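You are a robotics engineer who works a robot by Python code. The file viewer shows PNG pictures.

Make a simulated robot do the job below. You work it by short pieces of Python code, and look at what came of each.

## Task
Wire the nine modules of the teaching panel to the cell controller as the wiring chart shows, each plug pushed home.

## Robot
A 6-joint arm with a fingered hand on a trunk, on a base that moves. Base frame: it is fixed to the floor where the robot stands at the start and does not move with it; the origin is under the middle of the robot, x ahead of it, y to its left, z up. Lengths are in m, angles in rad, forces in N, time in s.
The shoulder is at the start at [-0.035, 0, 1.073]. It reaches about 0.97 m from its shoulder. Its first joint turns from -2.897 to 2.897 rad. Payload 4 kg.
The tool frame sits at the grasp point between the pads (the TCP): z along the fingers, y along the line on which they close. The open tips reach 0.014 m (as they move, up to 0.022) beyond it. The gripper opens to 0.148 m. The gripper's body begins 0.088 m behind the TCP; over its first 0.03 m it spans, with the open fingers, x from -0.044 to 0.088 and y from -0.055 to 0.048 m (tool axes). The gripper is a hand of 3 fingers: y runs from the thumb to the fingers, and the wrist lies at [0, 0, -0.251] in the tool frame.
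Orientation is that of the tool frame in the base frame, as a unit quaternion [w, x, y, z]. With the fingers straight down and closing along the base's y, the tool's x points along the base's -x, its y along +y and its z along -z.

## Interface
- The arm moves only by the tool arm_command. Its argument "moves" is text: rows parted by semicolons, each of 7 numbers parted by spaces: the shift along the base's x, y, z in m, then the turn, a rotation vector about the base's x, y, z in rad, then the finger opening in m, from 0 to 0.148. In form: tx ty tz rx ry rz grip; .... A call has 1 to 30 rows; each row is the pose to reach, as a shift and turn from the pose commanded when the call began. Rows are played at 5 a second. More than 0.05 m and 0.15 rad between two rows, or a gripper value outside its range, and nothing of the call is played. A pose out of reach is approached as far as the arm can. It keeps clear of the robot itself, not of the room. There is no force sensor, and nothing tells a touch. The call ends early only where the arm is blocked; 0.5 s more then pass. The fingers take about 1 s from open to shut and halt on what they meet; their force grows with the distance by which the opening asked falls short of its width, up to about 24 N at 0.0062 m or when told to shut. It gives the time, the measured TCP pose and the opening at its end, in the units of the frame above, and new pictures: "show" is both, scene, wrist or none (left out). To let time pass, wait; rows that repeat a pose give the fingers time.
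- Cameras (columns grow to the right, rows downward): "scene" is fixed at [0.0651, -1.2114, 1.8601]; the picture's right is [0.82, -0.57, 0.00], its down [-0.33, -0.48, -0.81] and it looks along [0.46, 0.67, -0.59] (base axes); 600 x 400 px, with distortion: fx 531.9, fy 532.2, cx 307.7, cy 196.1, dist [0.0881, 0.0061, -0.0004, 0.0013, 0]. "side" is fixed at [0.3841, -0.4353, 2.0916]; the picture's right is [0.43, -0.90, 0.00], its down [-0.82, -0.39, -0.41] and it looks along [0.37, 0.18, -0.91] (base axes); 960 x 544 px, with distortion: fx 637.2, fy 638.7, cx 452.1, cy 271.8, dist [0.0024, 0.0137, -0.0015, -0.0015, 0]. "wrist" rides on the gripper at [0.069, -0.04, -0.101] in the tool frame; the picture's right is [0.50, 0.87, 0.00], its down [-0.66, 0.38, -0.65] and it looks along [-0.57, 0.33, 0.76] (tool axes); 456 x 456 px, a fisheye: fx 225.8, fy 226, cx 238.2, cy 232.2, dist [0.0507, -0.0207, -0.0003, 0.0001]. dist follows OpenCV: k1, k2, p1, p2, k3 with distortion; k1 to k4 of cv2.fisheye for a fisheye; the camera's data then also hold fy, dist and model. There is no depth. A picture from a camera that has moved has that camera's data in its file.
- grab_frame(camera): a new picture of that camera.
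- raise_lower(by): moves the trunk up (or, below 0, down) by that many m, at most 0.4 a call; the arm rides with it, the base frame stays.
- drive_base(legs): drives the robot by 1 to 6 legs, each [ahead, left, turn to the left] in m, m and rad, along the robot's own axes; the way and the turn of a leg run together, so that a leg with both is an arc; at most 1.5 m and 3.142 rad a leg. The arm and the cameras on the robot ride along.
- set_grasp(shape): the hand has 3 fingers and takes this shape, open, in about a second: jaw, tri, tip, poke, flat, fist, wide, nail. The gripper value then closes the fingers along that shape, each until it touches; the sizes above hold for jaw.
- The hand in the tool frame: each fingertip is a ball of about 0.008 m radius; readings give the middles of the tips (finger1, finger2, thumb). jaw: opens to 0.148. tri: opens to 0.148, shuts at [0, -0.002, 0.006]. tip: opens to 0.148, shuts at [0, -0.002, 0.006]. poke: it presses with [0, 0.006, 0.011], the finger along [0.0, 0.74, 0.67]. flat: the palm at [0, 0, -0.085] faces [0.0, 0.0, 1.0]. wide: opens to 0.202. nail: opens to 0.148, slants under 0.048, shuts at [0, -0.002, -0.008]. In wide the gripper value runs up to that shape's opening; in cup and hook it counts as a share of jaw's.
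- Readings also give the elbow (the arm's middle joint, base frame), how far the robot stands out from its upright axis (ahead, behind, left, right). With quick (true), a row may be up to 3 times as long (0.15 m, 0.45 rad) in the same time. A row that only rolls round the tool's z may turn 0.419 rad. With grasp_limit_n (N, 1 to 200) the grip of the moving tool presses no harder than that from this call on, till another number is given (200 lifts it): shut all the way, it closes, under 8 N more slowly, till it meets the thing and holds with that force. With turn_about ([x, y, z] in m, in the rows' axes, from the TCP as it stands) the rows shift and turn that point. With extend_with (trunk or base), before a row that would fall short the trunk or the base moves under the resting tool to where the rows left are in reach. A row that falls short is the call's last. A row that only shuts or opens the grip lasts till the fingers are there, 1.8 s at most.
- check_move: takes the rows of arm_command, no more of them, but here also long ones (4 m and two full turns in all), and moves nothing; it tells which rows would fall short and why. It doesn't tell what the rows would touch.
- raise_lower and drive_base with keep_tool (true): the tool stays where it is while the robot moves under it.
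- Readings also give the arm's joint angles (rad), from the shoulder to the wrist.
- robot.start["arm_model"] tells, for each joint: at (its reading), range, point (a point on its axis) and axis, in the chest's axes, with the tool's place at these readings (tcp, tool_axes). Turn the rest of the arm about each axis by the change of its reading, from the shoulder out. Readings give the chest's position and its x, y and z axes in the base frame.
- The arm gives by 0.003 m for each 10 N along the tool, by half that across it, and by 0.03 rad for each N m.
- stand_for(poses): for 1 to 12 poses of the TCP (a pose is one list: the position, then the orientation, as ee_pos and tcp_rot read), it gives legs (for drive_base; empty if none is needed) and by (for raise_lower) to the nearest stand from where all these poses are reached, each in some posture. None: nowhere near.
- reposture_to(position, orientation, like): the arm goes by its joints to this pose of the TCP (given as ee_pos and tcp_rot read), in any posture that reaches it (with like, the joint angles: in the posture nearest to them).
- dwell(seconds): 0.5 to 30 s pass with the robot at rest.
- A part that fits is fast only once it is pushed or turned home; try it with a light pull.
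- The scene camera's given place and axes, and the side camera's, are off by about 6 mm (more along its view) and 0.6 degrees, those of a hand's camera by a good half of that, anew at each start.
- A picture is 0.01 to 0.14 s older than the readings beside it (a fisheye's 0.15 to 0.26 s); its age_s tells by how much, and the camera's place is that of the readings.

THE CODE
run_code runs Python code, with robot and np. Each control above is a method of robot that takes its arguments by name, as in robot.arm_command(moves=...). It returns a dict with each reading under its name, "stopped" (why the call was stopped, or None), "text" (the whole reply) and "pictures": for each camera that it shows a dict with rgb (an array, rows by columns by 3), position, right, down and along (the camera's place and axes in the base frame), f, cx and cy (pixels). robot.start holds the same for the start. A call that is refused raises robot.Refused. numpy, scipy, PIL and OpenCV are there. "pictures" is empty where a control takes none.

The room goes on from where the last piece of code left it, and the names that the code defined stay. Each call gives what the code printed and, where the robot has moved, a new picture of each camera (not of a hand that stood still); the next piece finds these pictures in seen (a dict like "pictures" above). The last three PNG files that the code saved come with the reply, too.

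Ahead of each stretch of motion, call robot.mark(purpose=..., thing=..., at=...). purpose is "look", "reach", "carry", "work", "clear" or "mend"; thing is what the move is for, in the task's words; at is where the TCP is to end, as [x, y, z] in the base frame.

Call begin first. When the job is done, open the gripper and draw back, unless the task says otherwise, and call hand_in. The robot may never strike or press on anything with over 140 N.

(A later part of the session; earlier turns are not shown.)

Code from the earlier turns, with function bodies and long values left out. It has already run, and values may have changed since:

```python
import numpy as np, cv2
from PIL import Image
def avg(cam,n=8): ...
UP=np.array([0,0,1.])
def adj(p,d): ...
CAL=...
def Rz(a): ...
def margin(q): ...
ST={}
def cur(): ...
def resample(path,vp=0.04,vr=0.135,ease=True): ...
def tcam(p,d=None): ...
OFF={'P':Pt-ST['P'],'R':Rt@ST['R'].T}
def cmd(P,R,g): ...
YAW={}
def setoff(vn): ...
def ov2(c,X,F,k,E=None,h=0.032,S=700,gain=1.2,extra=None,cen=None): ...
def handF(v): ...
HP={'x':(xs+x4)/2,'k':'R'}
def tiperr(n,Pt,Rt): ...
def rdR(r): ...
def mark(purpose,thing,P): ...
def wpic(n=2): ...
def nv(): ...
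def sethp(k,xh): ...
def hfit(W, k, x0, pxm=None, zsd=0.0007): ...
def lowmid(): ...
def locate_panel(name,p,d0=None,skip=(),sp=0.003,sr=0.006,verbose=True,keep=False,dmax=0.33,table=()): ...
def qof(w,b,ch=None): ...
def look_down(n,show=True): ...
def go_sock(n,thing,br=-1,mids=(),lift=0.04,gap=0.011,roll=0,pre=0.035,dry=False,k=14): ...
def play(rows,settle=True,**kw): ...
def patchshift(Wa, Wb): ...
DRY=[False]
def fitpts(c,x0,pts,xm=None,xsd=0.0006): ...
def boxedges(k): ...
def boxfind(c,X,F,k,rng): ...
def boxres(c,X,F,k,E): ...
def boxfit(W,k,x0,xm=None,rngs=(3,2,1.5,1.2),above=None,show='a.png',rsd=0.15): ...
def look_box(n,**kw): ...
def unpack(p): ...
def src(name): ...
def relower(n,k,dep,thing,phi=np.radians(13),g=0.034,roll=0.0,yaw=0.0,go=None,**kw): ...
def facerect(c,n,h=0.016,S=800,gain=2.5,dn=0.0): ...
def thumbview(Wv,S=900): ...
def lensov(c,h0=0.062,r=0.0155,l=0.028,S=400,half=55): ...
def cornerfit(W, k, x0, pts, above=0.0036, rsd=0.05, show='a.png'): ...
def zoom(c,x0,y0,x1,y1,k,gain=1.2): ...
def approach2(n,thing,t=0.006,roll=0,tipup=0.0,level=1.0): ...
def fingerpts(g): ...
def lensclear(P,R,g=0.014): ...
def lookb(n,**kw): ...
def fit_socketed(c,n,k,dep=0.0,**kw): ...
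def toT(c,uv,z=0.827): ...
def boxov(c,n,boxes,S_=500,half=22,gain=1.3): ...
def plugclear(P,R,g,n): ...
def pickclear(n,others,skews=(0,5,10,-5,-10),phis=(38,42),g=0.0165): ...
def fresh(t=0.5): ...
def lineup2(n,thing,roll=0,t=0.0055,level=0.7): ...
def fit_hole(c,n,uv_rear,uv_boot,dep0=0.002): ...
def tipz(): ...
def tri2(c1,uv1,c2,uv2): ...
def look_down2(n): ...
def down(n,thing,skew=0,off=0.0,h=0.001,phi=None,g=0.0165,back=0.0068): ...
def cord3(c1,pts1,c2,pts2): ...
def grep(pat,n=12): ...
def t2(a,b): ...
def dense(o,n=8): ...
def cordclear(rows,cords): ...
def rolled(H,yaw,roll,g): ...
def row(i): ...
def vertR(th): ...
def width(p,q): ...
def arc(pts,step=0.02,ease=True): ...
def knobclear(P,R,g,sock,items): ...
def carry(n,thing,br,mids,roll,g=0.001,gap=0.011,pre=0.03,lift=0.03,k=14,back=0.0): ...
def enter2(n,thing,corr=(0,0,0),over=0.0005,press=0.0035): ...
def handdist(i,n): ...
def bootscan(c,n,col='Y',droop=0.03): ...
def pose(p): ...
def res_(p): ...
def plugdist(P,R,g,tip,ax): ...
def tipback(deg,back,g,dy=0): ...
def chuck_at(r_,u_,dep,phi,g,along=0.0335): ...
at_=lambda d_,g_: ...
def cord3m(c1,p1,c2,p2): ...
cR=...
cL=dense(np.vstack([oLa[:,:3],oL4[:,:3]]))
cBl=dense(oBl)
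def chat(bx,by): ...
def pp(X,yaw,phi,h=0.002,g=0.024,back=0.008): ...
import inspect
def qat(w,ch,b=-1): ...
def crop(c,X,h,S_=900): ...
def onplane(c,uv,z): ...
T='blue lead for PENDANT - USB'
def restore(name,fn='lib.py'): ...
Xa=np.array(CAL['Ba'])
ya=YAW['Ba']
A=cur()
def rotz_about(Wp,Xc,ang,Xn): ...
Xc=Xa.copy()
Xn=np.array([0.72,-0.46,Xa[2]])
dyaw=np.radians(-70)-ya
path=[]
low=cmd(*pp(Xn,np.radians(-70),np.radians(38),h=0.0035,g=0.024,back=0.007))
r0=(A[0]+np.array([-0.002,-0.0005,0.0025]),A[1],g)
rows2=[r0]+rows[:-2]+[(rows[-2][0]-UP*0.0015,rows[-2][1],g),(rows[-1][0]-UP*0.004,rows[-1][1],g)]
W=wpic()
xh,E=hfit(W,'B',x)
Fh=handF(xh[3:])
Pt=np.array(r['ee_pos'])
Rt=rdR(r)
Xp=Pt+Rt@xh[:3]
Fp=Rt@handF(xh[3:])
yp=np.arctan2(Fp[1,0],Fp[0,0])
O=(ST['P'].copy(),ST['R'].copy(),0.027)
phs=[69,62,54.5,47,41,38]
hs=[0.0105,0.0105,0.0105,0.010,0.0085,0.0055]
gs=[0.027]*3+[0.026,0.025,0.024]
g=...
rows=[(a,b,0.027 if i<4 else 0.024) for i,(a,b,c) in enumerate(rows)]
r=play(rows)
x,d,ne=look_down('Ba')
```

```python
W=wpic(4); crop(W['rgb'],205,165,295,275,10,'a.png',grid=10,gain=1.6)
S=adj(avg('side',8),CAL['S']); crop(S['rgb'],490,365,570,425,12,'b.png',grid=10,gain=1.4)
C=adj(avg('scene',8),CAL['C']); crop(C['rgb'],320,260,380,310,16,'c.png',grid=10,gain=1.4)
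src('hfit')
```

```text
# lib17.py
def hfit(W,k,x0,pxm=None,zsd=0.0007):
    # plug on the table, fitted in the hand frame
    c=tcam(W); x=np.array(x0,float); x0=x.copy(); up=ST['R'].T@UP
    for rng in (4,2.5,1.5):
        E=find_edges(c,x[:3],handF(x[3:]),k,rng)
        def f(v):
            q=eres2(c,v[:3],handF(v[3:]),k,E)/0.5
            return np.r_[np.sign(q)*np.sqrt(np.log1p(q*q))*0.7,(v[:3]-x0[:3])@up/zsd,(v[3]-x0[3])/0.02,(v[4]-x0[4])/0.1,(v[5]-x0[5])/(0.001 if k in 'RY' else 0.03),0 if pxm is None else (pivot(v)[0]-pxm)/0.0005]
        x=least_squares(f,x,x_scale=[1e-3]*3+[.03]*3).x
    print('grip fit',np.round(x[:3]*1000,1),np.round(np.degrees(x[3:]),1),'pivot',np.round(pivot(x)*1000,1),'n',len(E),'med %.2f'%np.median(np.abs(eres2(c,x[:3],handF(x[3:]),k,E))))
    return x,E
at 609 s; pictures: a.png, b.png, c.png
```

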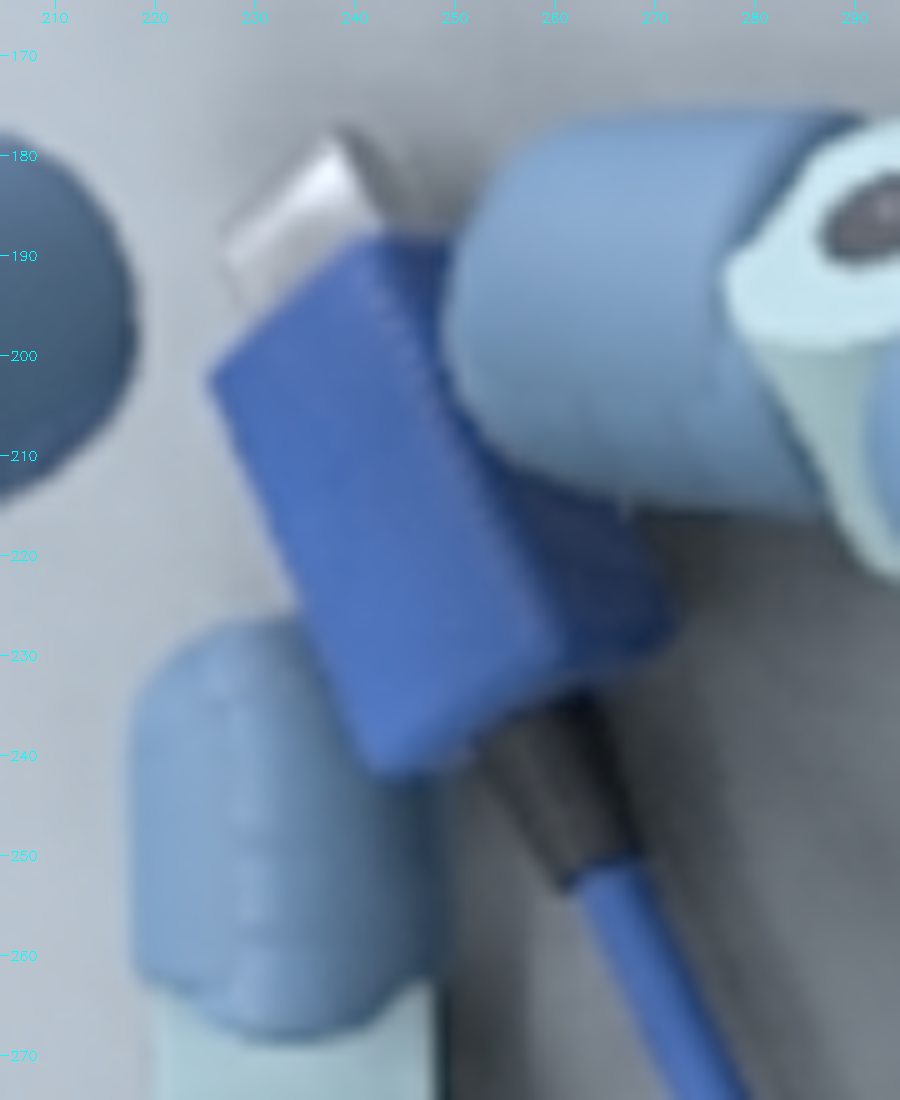

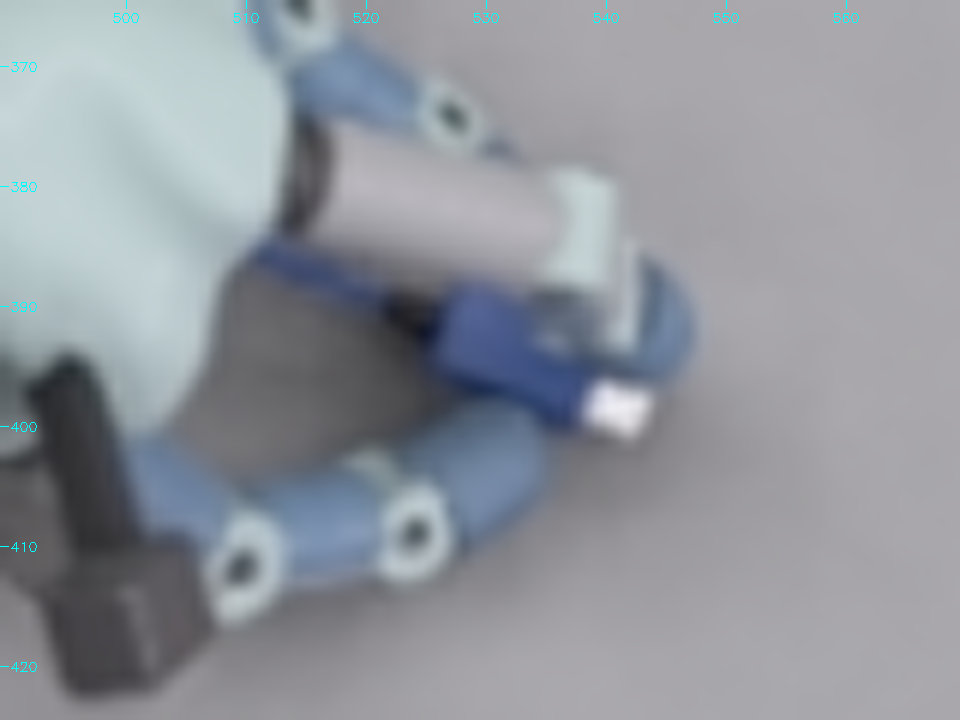

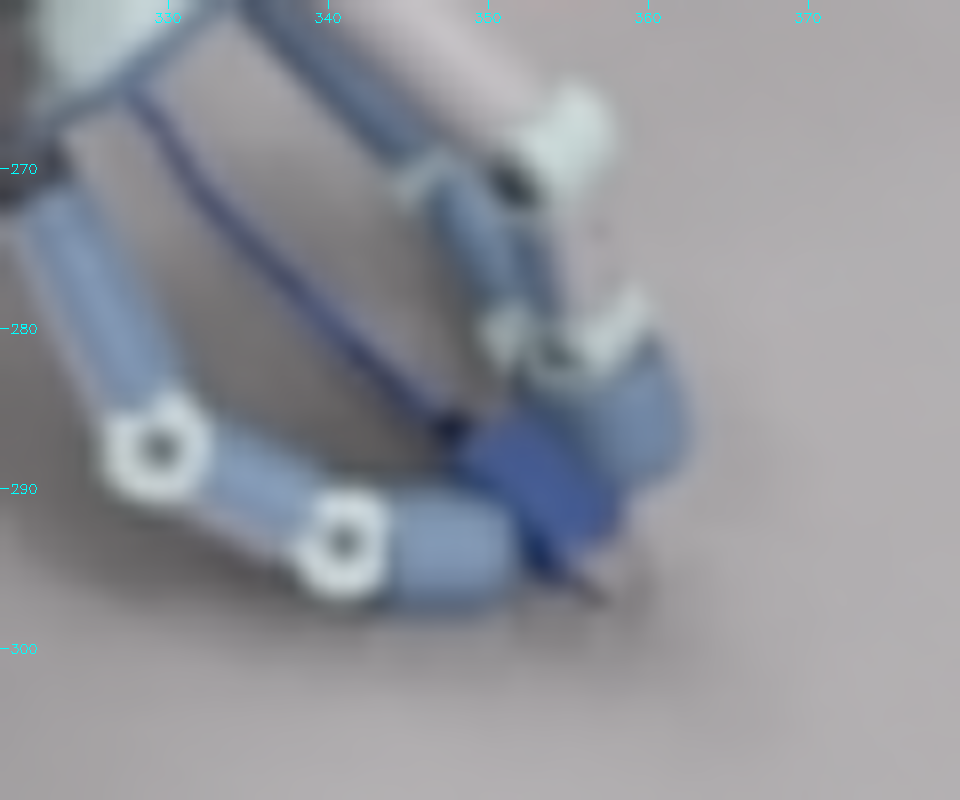

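```python
pts={'tTR':(238.5,178),'tTL':(227,189.5),'sTR':(242,188.3),'sTL':(225,202.5),'rTL':(243,242.3),'rTR':(260,229),'rBR':(272.5,227),'boot':(265,252)}
xc=cornerfit(W,'B',x,pts,above=0.002,rsd=0.2)
r=ST['r']; Pt=np.array(r['ee_pos']); Rt=rdR(r); Xp=Pt+Rt@xc[:3]; Fp=Rt@handF(xc[3:]); print(np.round(Xp,4),np.round(Fp,3))
xb=boxfit(W,'B',xc,show='b.png'); Xp=Pt+Rt@xb[:3]; Fp=Rt@handF(xb[3:]); print(np.round(Xp,4),np.round(Fp,3))
```

```text
corners [ 0.1  8.6 10.5] [ 34.6 -13.2  -1.9] res [-0.2  0.2  0.4  0.2 -1.1 -2.1 -0.1 -0.  -1.4  0.8  0.4  0.3  2.3  0.9 -0.1 -0.7] tips rel [-4.4 -1.   3.7]
[ 0.7187 -0.4586  0.8259] [[ 0.08   0.996  0.044]
 [-0.995  0.082 -0.05 ]
 [-0.054 -0.04   0.998]]
box [0.2 8.  9.6] [ 37.2 -14.5  -8.4] sd [0.3 0.2 0.4 0.8 0.7 0.8] n [ 7  9  5  8  6 39  9  0 17  6] 27 med 0.20 tips rel [-3.9 -1.1  2.8]
[ 0.7185 -0.4583  0.8269] [[ 0.059  0.988  0.143]
 [-0.998  0.06  -0.001]
 [-0.009 -0.142  0.99 ]]
at 609 s; pictures: a.png, b.png
```

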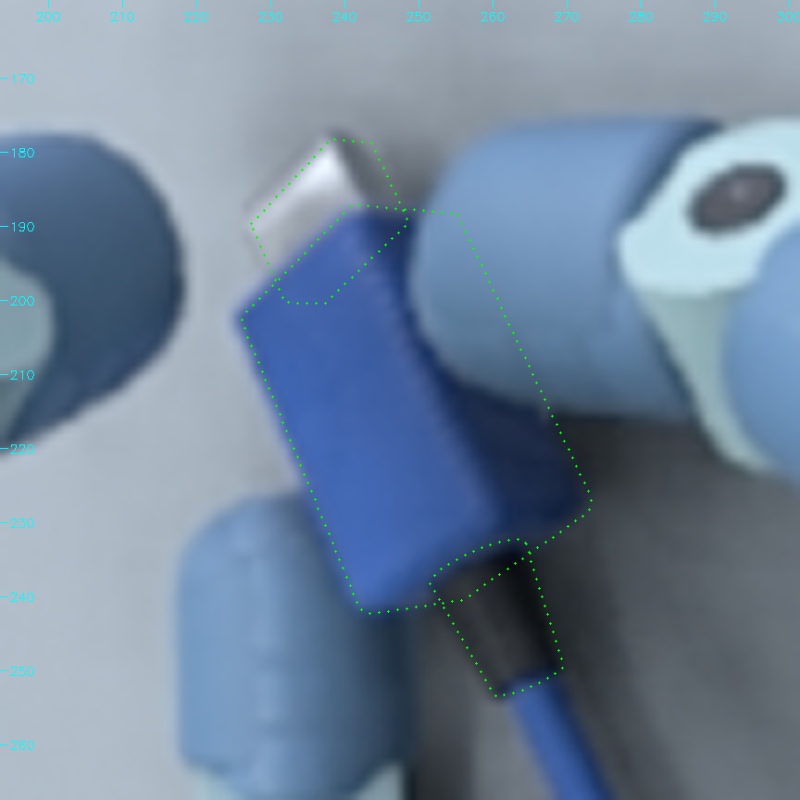

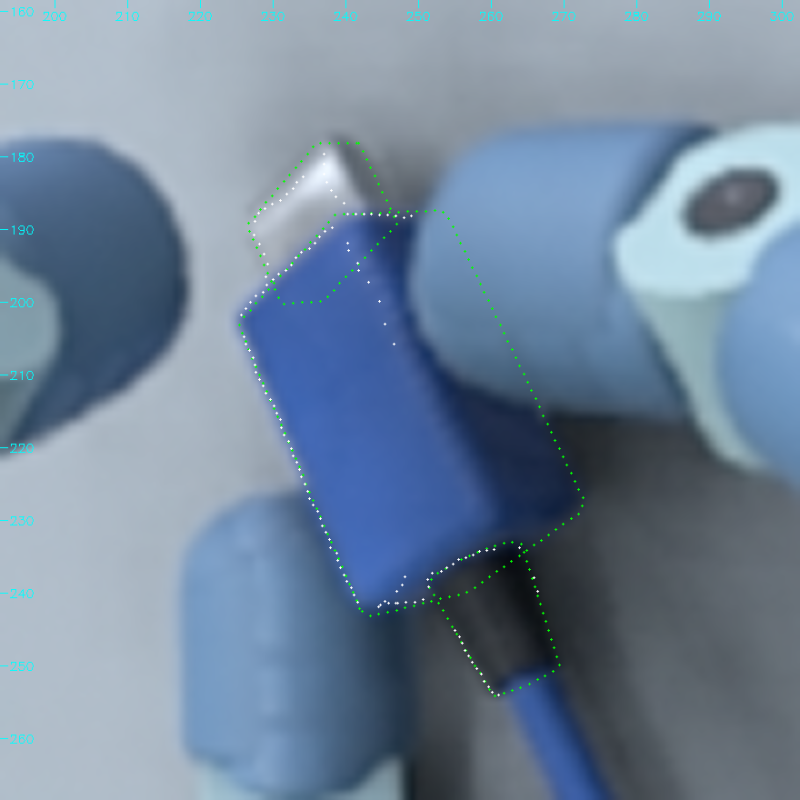

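```python
Xp=np.array([0.7186,-0.4585,0.8267]); yp=np.radians(-85.5); CAL['Ba']=Xp.copy(); YAW['Ba']=yp
OFF['P']=np.array([-0.0001,-0.0001,0.002])
yh=yp+np.radians(2.5)
B1=cmd(*pp(Xp,(yh+np.radians(-72))/2,np.radians(38),h=0.0085,g=0.024,back=0.0075)); B2=cmd(*pp(Xp,yh,np.radians(38),h=0.008,g=0.024,back=0.0092)); B3=cmd(*pp(Xp,yh,np.radians(38),h=0.0045,g=0.024,back=0.0092))
rows=[B1,B2,B3]
print(np.round(ST['P'],4))
for r_ in rows: print(np.round(r_[0],4),r_[2],np.round(qof(r_,-1),2))
print(cordclear(rows,[cR,cL,cBl]).min(0))
mark('reach',T,rows[-1][0]); r=play(rows); fresh(); print(tipz())
x,d,ne=look_down('Ba')
```

```text
[ 0.7178 -0.4553  0.836 ]
[ 0.7174 -0.4525  0.839 ] 0.024 [-0.38  0.63  0.    2.03  1.91 -1.05  2.79]
[ 0.7178 -0.4507  0.8385] 0.024 [-0.38  0.66  0.    1.96  2.01 -1.09  2.76]
[ 0.7178 -0.4507  0.835 ] 0.024 [-0.38  0.67  0.    1.96  2.   -1.08  2.77]
[133  19 158  23 197  88]
t 610.5 err [-0.2  0.3  4.8] [-5. -5.  0.] gap 0.023 tips [[18.4, 8.7, 5.9], [-16.9, 10.0, 5.6], [-0.7, -19.9, 6.5]] q [-0.38, 0.66, 0.0, 1.97, 2.0, -1.09, 2.77]
[0.8291, 0.8284, 0.8515]
grip fit [-0.   7.4 14.2] [37.4 -8.1  0.4] pivot [-0.8 10.8  9.7] n 96 med 0.20
tips mid rel. plug: along -7.7 left -1.8 above 3.6
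at 611 s; pictures: scene, wrist, side, d.png
```

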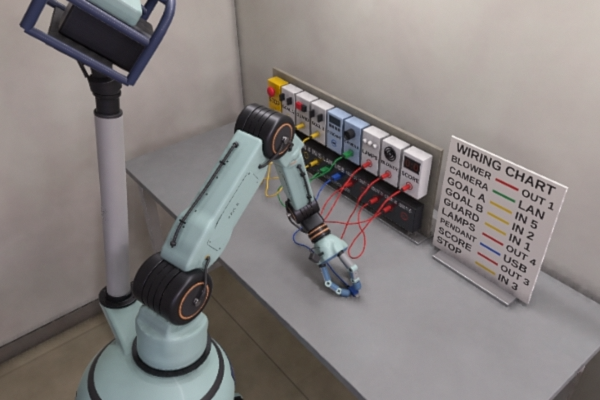

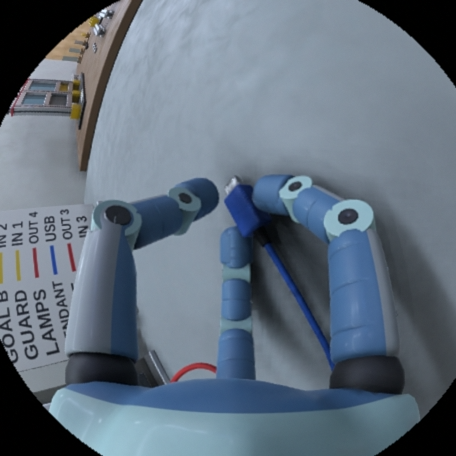

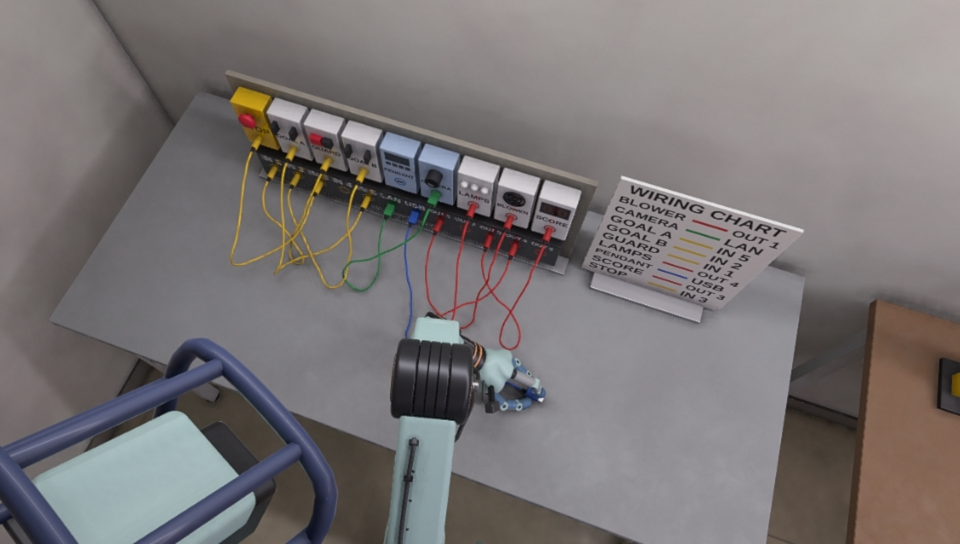

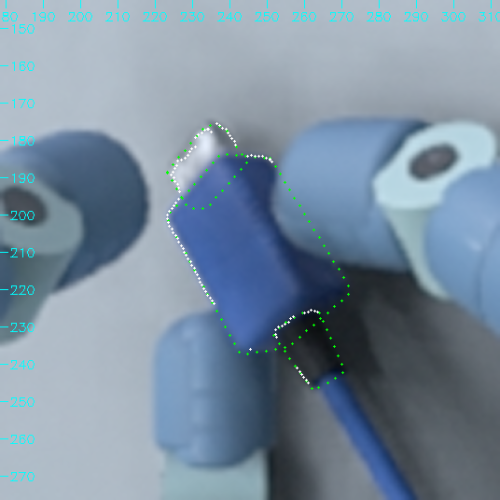

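```python
G3=(ST['P'].copy(),ST['R'].copy(),0.005); mark('reach',T,G3[0]); r=play([G3],grasp_limit_n=7.9); fresh(); print(tipz())
W=wpic(4); crop(W['rgb'],205,165,295,275,10,'b.png',grid=10,gain=1.6)
xh,E=hfit(W,'B',x); Fh=handF(xh[3:]); print('tips rel',np.round(Fh.T@(lowmid()-xh[:3])*1e3,1))
xb=boxfit(W,'B',xh,show='a.png',rsd=0.04)
```

```text
t 612.2 err [ 0.9 -1.9  1.1] [-1. -1. -1.] gap 0.0149 tips [[14.8, 4.7, 5.3], [-13.7, 5.9, 5.1], [-0.4, -7.9, 2.8]] q [-0.37, 0.66, 0.0, 1.96, 2.0, -1.08, 2.77]
[0.8292, 0.8284, 0.8407]
grip fit [-1.2  5.3 16.9] [ 37.4 -12.1   0.7] pivot [-2.4  8.7 12.5] n 42 med 0.22
tips rel [-8.8 -3.5  7.2]
box [ 0.5  3.  12.1] [36.1 -5.3 -1.2] sd [0.3 0.2 0.5 0.7 0.9 1.6] n [ 0 13  0  0  1 13 11  0  8  5] 18 med 0.23 tips rel [-6.9 -0.7  2.2]
at 613 s; pictures: scene, wrist, side, b.png, a.png
```

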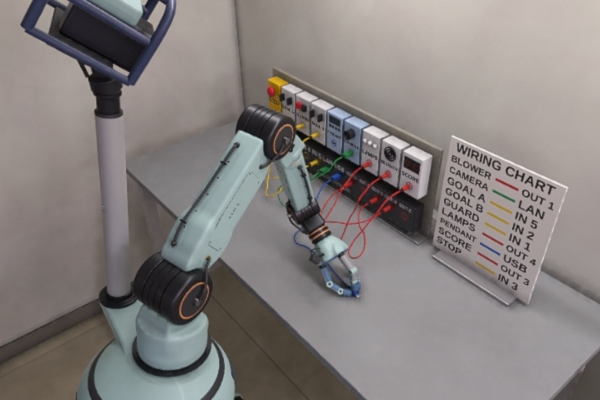

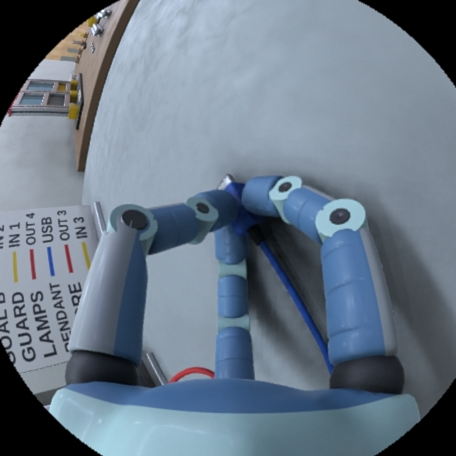

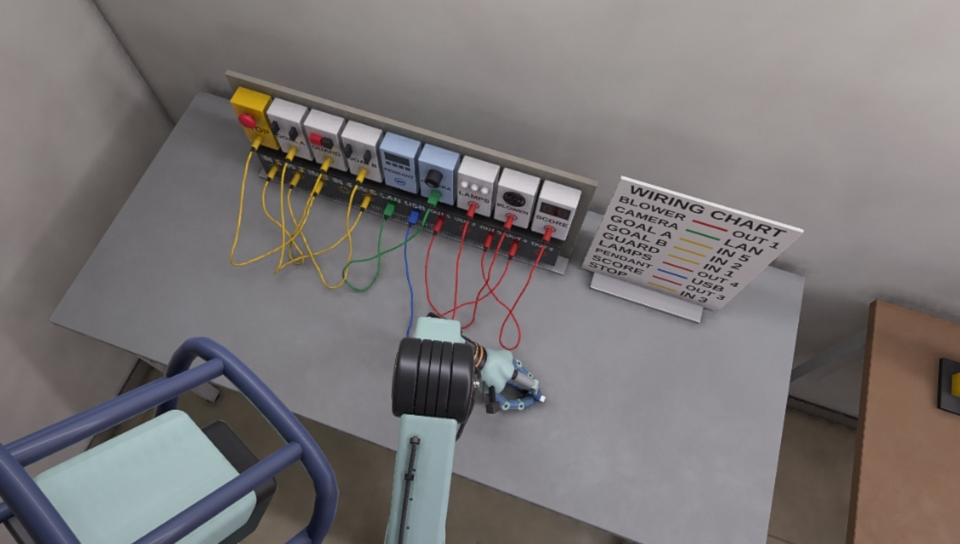

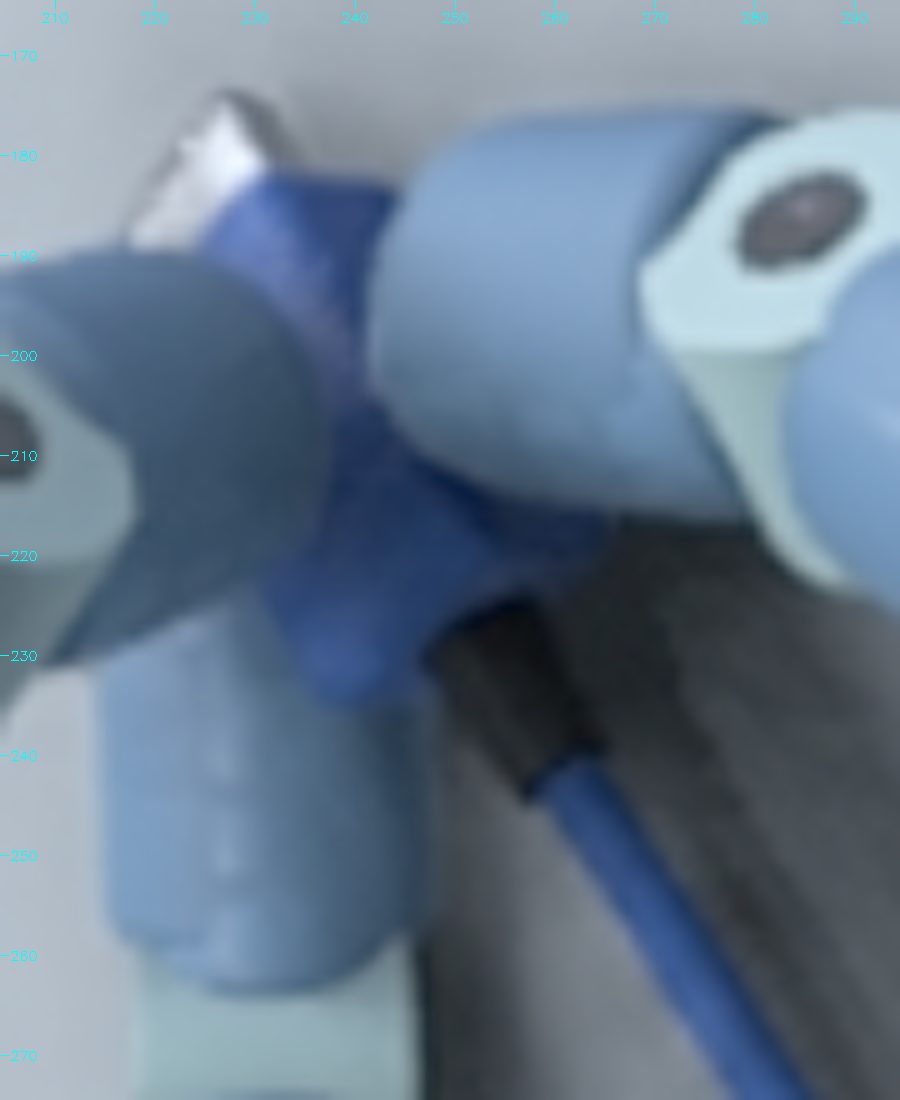

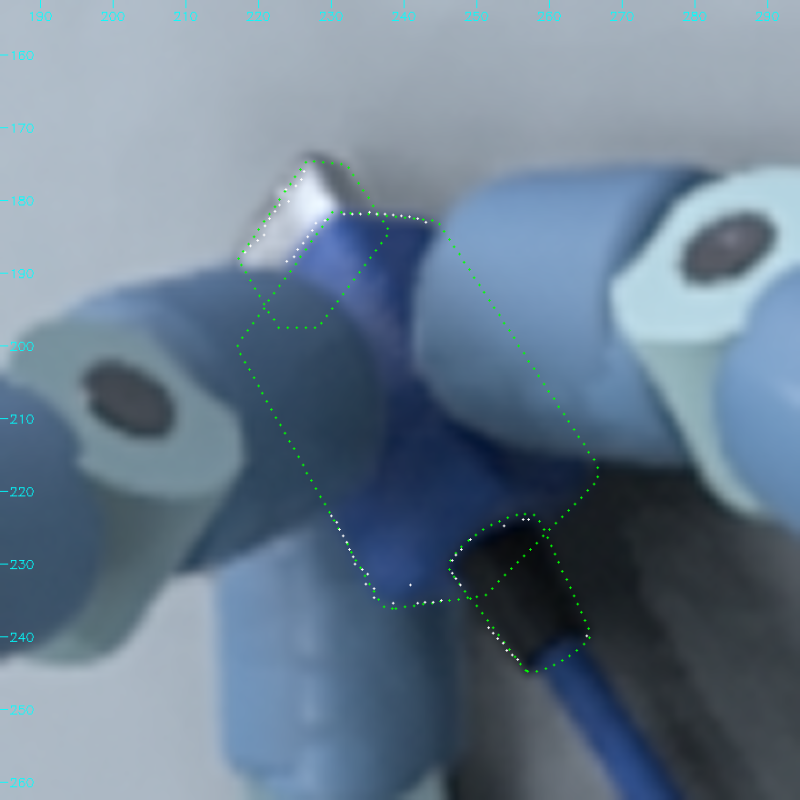

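```python
sethp('B',xb); A=cur()
rows=[(A[0]+UP*h+np.array([-0.12,0.1,0])*max(h-0.007,0),A[1],0.005) for h in (0.003,0.007,0.013,0.024,0.040)]
print(cordclear(rows,[cR,cL,cBl]).min(0))
mark('carry',T,rows[-1][0]); r=play(rows); fresh(); print(tipz())
W=wpic(4); crop(W['rgb'],205,165,295,275,10,'b.png',grid=10,gain=1.6)
xb=boxfit(W,'B',xb,show='a.png',rsd=0.06,rngs=(5,3,2,1.5,1.2))
```

```text
[134  21 159  24 199  90]
t 614.2 err [-1.6 -0.5  0.9] [ 1. -3. -0.] gap 0.0149 tips [[14.2, 2.9, 5.5], [-13.7, 5.9, 5.1], [-0.4, -7.9, 2.8]] q [-0.39, 0.56, 0.0, 2.0, 2.04, -1.12, 2.7]
[0.8701, 0.8681, 0.8803]
box [ 0.3  2.7 11.9] [36.5 -4.5 -9.6] sd [0.3 0.2 0.5 0.9 0.8 1.1] n [ 5  7  0 11  0  8 12  1  4  5] 43 med 0.40 tips rel [-6.4 -0.9  2.5]
at 615 s; pictures: scene, wrist, side, b.png, a.png
```

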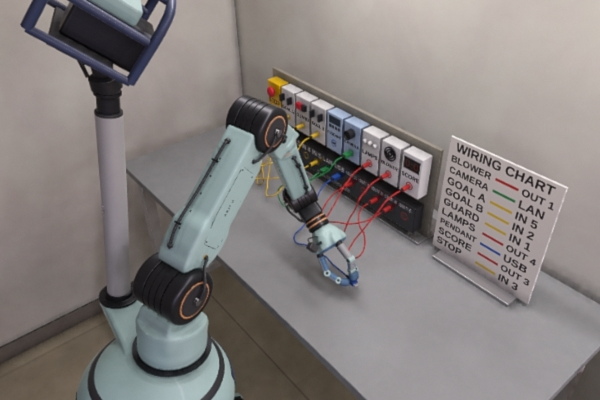

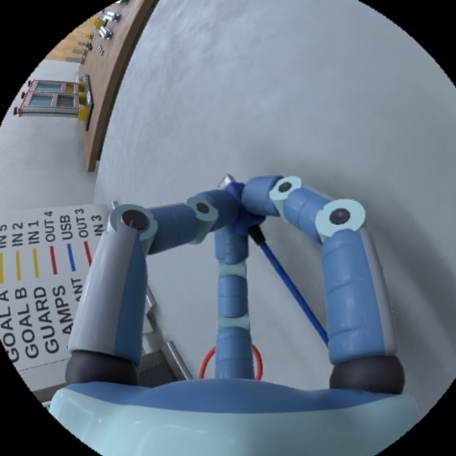

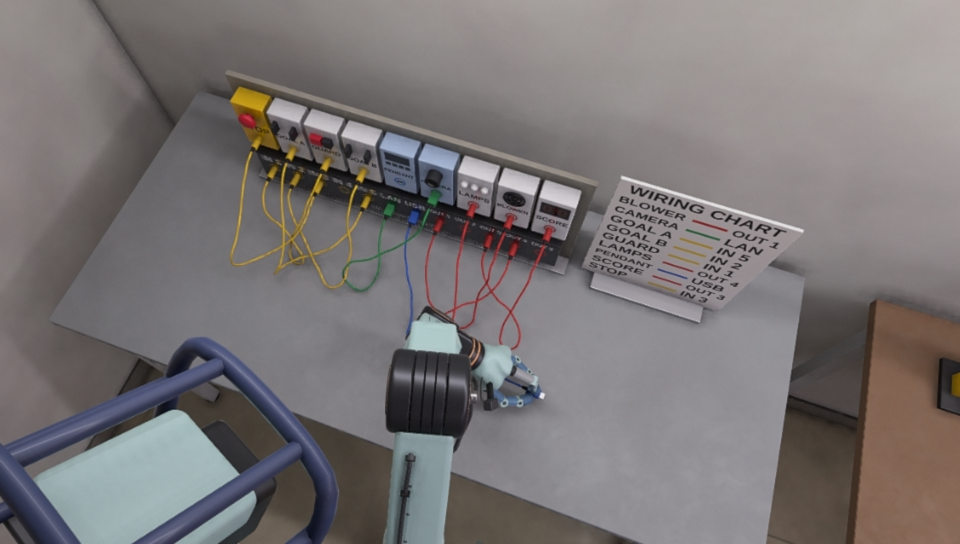

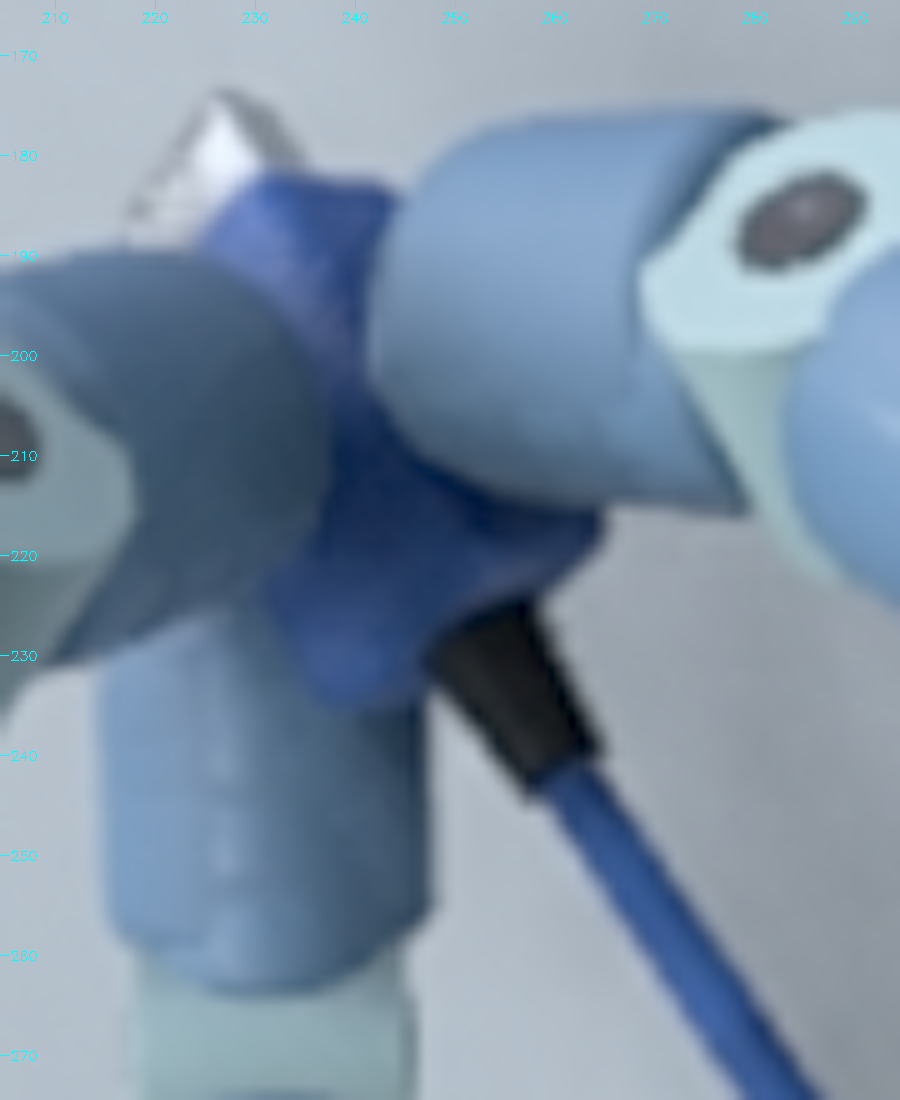

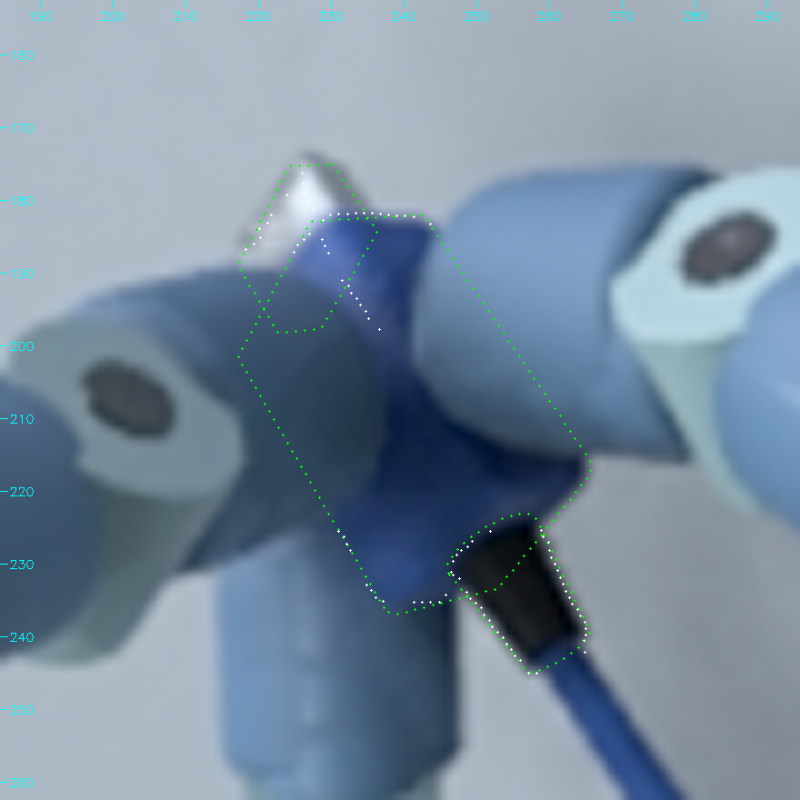

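```python
xk=np.array([0.0005,0.0029,0.0121,np.radians(36.8),np.radians(-5.2),np.radians(-1.0)]); sethp('B',xk)
Wc=W
mids=[(0.695,-0.385,0.945),(0.70,-0.24,1.01),(0.78,-0.10,1.035)]
DRY[0]=True; rows=go_sock('PENDANT',T,br=-1,mids=mids,lift=0.02,gap=0.012,roll=0,pre=0.035,dry=True); DRY[0]=False
cG=dense(np.array([[0.92,-0.128,1.003],[0.90,-0.126,1.0],[0.87,-0.11,0.965],[0.85,-0.08,0.92]])) 
print(cordclear(rows,[cR,cL,cBl,cG]).T)
for r_ in rows:
    F=r_[1]@handF(xk[3:]); print(np.round(r_[0],3),'plug axis',np.round(F[:,0],2),'up',np.round(F[:,2],2))
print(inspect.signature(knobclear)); 
try: print(knobclear(rows[-4:]))
except Exception as e: print(e)
```

```text
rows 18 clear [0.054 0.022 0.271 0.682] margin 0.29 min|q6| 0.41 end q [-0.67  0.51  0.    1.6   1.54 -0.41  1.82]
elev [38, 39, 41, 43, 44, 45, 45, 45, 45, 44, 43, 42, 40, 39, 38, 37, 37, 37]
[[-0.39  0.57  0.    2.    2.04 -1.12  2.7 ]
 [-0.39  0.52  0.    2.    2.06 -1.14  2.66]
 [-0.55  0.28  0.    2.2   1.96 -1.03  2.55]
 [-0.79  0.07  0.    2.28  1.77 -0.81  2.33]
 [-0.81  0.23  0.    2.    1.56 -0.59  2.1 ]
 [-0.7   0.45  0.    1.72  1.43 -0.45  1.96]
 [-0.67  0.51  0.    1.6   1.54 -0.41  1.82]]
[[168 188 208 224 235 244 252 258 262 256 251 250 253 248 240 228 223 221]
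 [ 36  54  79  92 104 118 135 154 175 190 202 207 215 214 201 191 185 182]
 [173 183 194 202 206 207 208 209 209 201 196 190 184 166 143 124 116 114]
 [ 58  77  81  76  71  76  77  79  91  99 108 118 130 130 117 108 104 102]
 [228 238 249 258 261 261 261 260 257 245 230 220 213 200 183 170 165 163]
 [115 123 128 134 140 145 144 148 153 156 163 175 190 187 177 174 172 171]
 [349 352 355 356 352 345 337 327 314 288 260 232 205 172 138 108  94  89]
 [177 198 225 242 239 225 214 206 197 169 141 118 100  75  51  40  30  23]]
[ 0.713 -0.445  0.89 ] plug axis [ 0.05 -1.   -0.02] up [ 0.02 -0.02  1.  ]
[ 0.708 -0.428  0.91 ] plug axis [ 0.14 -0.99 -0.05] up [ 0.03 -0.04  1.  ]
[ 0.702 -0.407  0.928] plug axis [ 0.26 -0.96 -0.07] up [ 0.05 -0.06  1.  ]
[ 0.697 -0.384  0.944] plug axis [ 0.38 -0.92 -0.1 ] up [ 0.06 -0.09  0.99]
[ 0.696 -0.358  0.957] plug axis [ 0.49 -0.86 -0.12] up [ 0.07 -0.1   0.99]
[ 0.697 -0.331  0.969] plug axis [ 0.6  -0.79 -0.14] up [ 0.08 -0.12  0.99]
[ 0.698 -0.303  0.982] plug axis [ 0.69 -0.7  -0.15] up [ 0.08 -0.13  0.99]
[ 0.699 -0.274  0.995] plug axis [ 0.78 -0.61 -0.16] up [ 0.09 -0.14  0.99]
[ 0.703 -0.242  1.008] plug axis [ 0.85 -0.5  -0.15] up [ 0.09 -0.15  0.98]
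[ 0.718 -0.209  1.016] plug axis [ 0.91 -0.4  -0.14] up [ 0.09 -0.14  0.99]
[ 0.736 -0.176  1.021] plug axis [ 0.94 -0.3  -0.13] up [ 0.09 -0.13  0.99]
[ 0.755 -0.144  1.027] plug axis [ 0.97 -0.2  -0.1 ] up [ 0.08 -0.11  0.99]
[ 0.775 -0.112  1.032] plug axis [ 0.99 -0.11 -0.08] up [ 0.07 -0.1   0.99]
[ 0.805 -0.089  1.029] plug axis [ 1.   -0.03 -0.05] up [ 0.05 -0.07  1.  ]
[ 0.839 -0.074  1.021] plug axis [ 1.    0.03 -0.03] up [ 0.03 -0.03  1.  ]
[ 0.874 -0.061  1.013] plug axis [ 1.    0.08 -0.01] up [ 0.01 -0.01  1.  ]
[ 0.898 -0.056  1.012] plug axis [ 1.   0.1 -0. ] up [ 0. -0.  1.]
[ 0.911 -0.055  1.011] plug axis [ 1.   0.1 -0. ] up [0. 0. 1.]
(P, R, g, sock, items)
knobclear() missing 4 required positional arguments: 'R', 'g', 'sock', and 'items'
at 615 s; pictures: none, as the robot has not moved
```

```python
go_sock('PENDANT',T,br=-1,mids=mids,lift=0.02,gap=0.012,roll=0,pre=0.035); fresh()
W=wpic(4); print('plug shift px',patchshift(Wc,W)); crop(W['rgb'],185,135,295,275,8,'b.png',grid=10,gain=1.5)
vn=nv(); c,Es=locate_panel(vn,W,verbose=False); Pt,Rt=setoff(vn); e=tiperr('PENDANT',Pt,Rt)
x=HP['x']; Image.fromarray(ov2(tcam(W),x[:3],handF(x[3:]),'B',np.zeros((0,3)),S=800,h=0.032,gain=1.5)).save('a.png')
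```

```text
rows 18 clear [0.054 0.022 0.271 0.682] margin 0.29 min|q6| 0.41 end q [-0.67  0.51  0.    1.6   1.54 -0.41  1.82]
elev [38, 39, 41, 43, 44, 45, 45, 45, 45, 44, 43, 42, 40, 39, 38, 37, 37, 37]
t 618.7 err [ 1.6 -0.6  1.8] [-1.  4. -4.] gap 0.0138 tips [[14.2, 2.9, 5.5], [-13.7, 5.9, 5.1], [-0.4, -7.9, 2.8]] q [-0.66, 0.52, 0.0, 1.58, 1.58, -0.42, 1.78]
plug shift px (np.float64(2.0), np.float64(1.2), 0.521)
true-cmd mm [-0.5 -2.   1.1] mrad [ 1.9  5.  -1.5]
tip: gap 12.39 right 3.54 up -0.92 mm | axis right 0.1 up -0.4 roll 0.2 deg
at 619 s; pictures: scene, wrist, side, b.png, a.png
```

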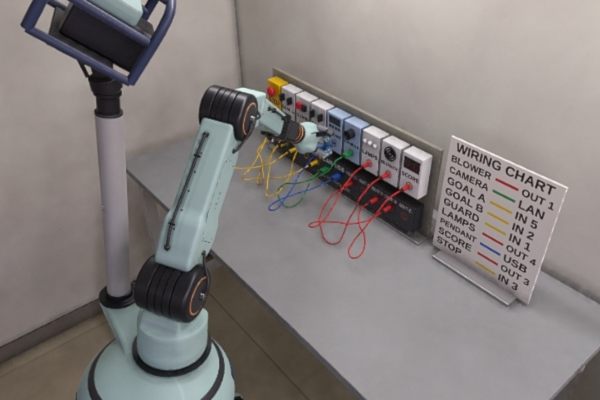

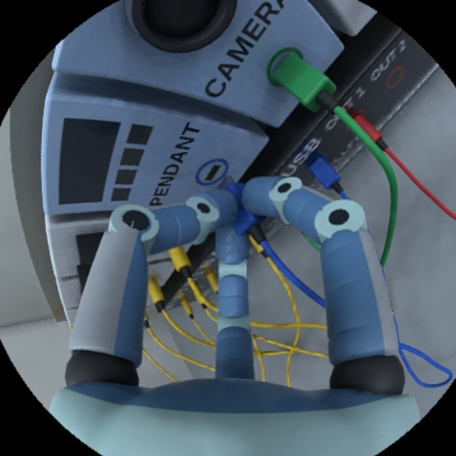

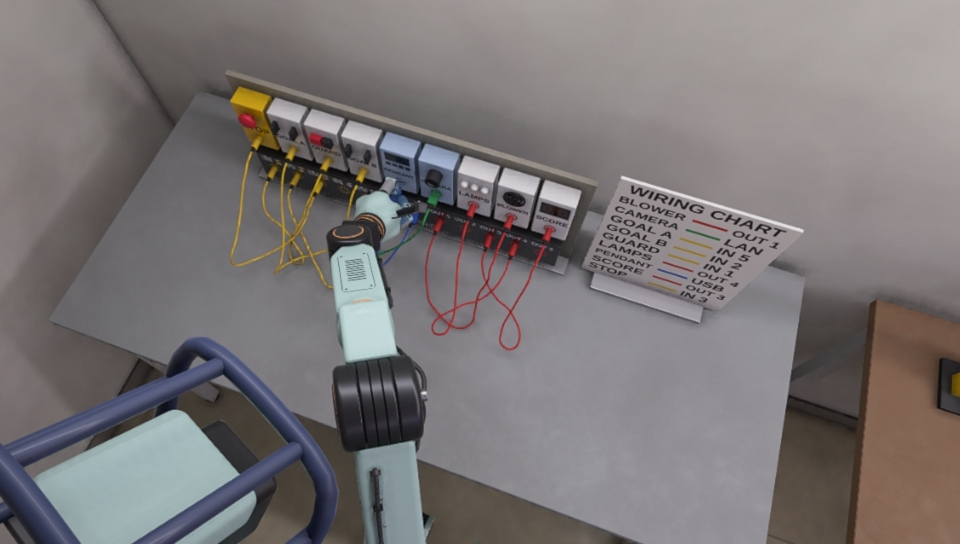

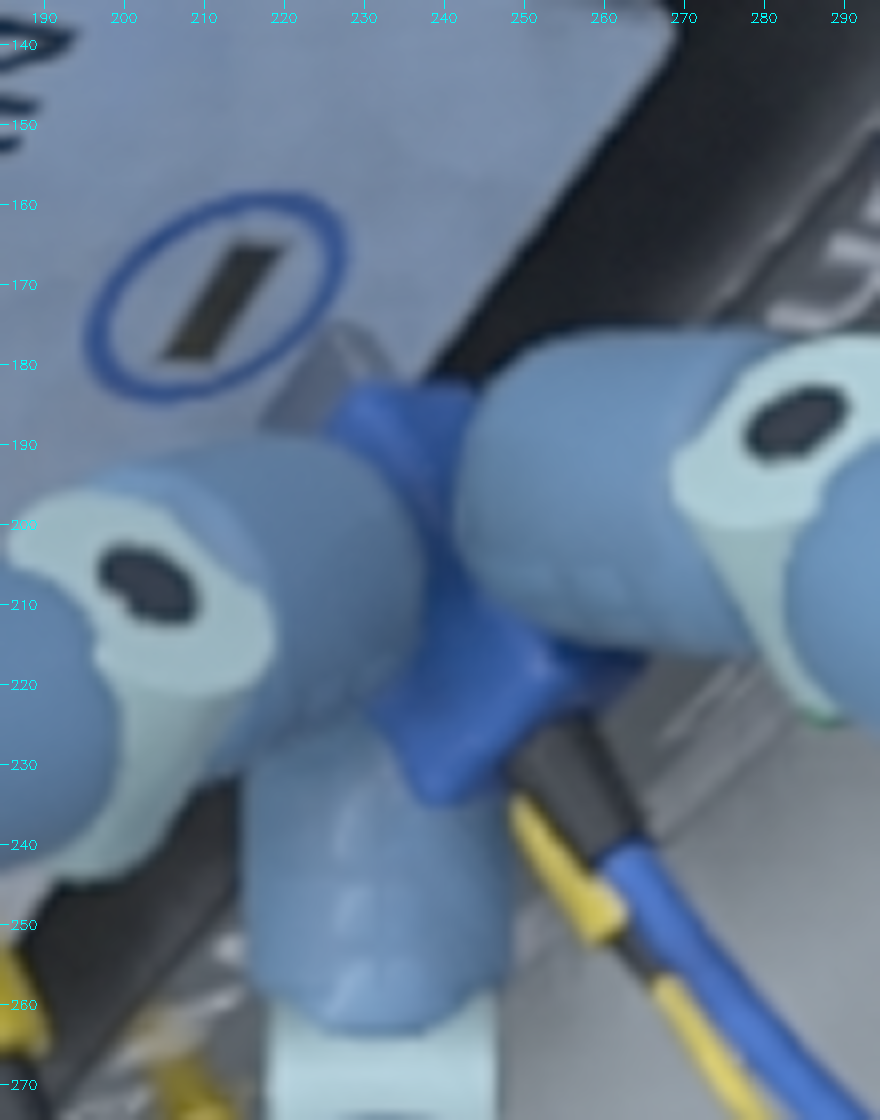

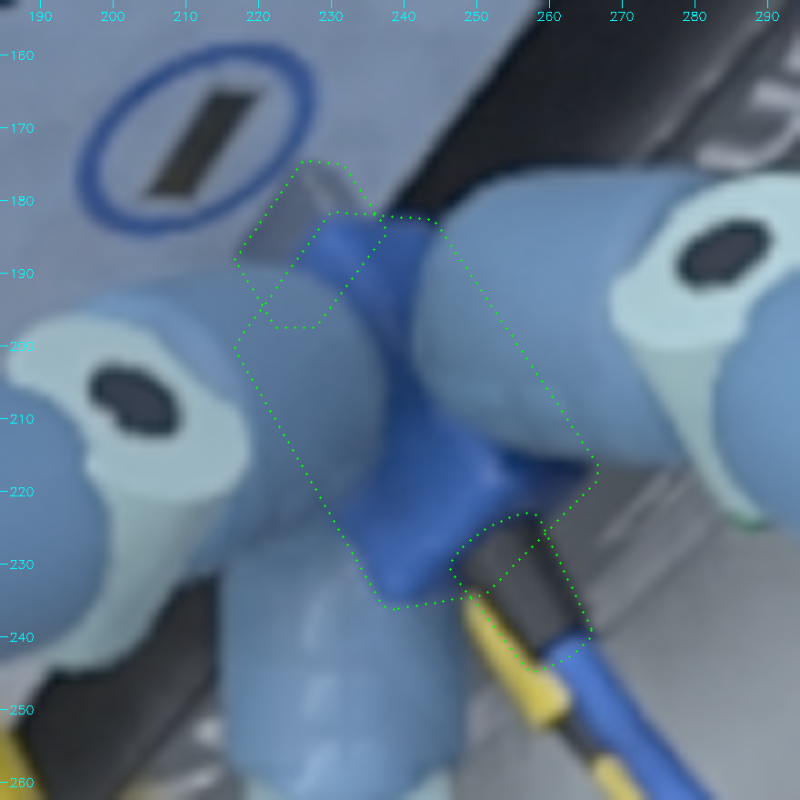

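```python
pts={'tTR':(226.3,174.6),'tTL':(217,187.6),'sTR':(230.2,182.2),'rTL':(238,235.2),'rTR':(253,217),'boot':(262.6,241.2)}
xc=cornerfit(W,'B',HP['x'],pts,above=0.0024,rsd=0.03,show='b.png')
xb=boxfit(W,'B',xc,show='a.png',rsd=0.02,above=0.0024,rngs=(2,1.5,1.2))
for xx in (xk,xc,xb):
    sethp('B',xx); tiperr('PENDANT',Pt,Rt)
src('tiperr'); src('camray'); src('tip_hand')
```

```text
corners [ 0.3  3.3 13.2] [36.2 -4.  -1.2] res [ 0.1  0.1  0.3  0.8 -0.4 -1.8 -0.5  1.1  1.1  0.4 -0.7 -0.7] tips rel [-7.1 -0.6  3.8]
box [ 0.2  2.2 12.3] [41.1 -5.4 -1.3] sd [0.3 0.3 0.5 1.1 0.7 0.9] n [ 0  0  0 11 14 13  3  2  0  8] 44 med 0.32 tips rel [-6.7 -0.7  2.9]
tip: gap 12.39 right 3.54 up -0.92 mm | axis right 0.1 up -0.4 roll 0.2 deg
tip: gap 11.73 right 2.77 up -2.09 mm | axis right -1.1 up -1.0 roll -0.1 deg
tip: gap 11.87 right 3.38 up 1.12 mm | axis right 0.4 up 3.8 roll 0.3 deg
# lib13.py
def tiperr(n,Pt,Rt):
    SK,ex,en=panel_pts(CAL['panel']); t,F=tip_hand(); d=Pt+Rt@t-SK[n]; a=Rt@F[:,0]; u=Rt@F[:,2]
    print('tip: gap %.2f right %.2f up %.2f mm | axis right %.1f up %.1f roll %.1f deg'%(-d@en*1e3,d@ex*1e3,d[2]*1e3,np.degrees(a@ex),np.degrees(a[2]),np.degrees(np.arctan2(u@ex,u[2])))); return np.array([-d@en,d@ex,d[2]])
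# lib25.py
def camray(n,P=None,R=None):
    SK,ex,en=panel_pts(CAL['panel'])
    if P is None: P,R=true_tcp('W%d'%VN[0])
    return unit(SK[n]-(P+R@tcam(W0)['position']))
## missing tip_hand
at 619 s; pictures: b.png, a.png
```

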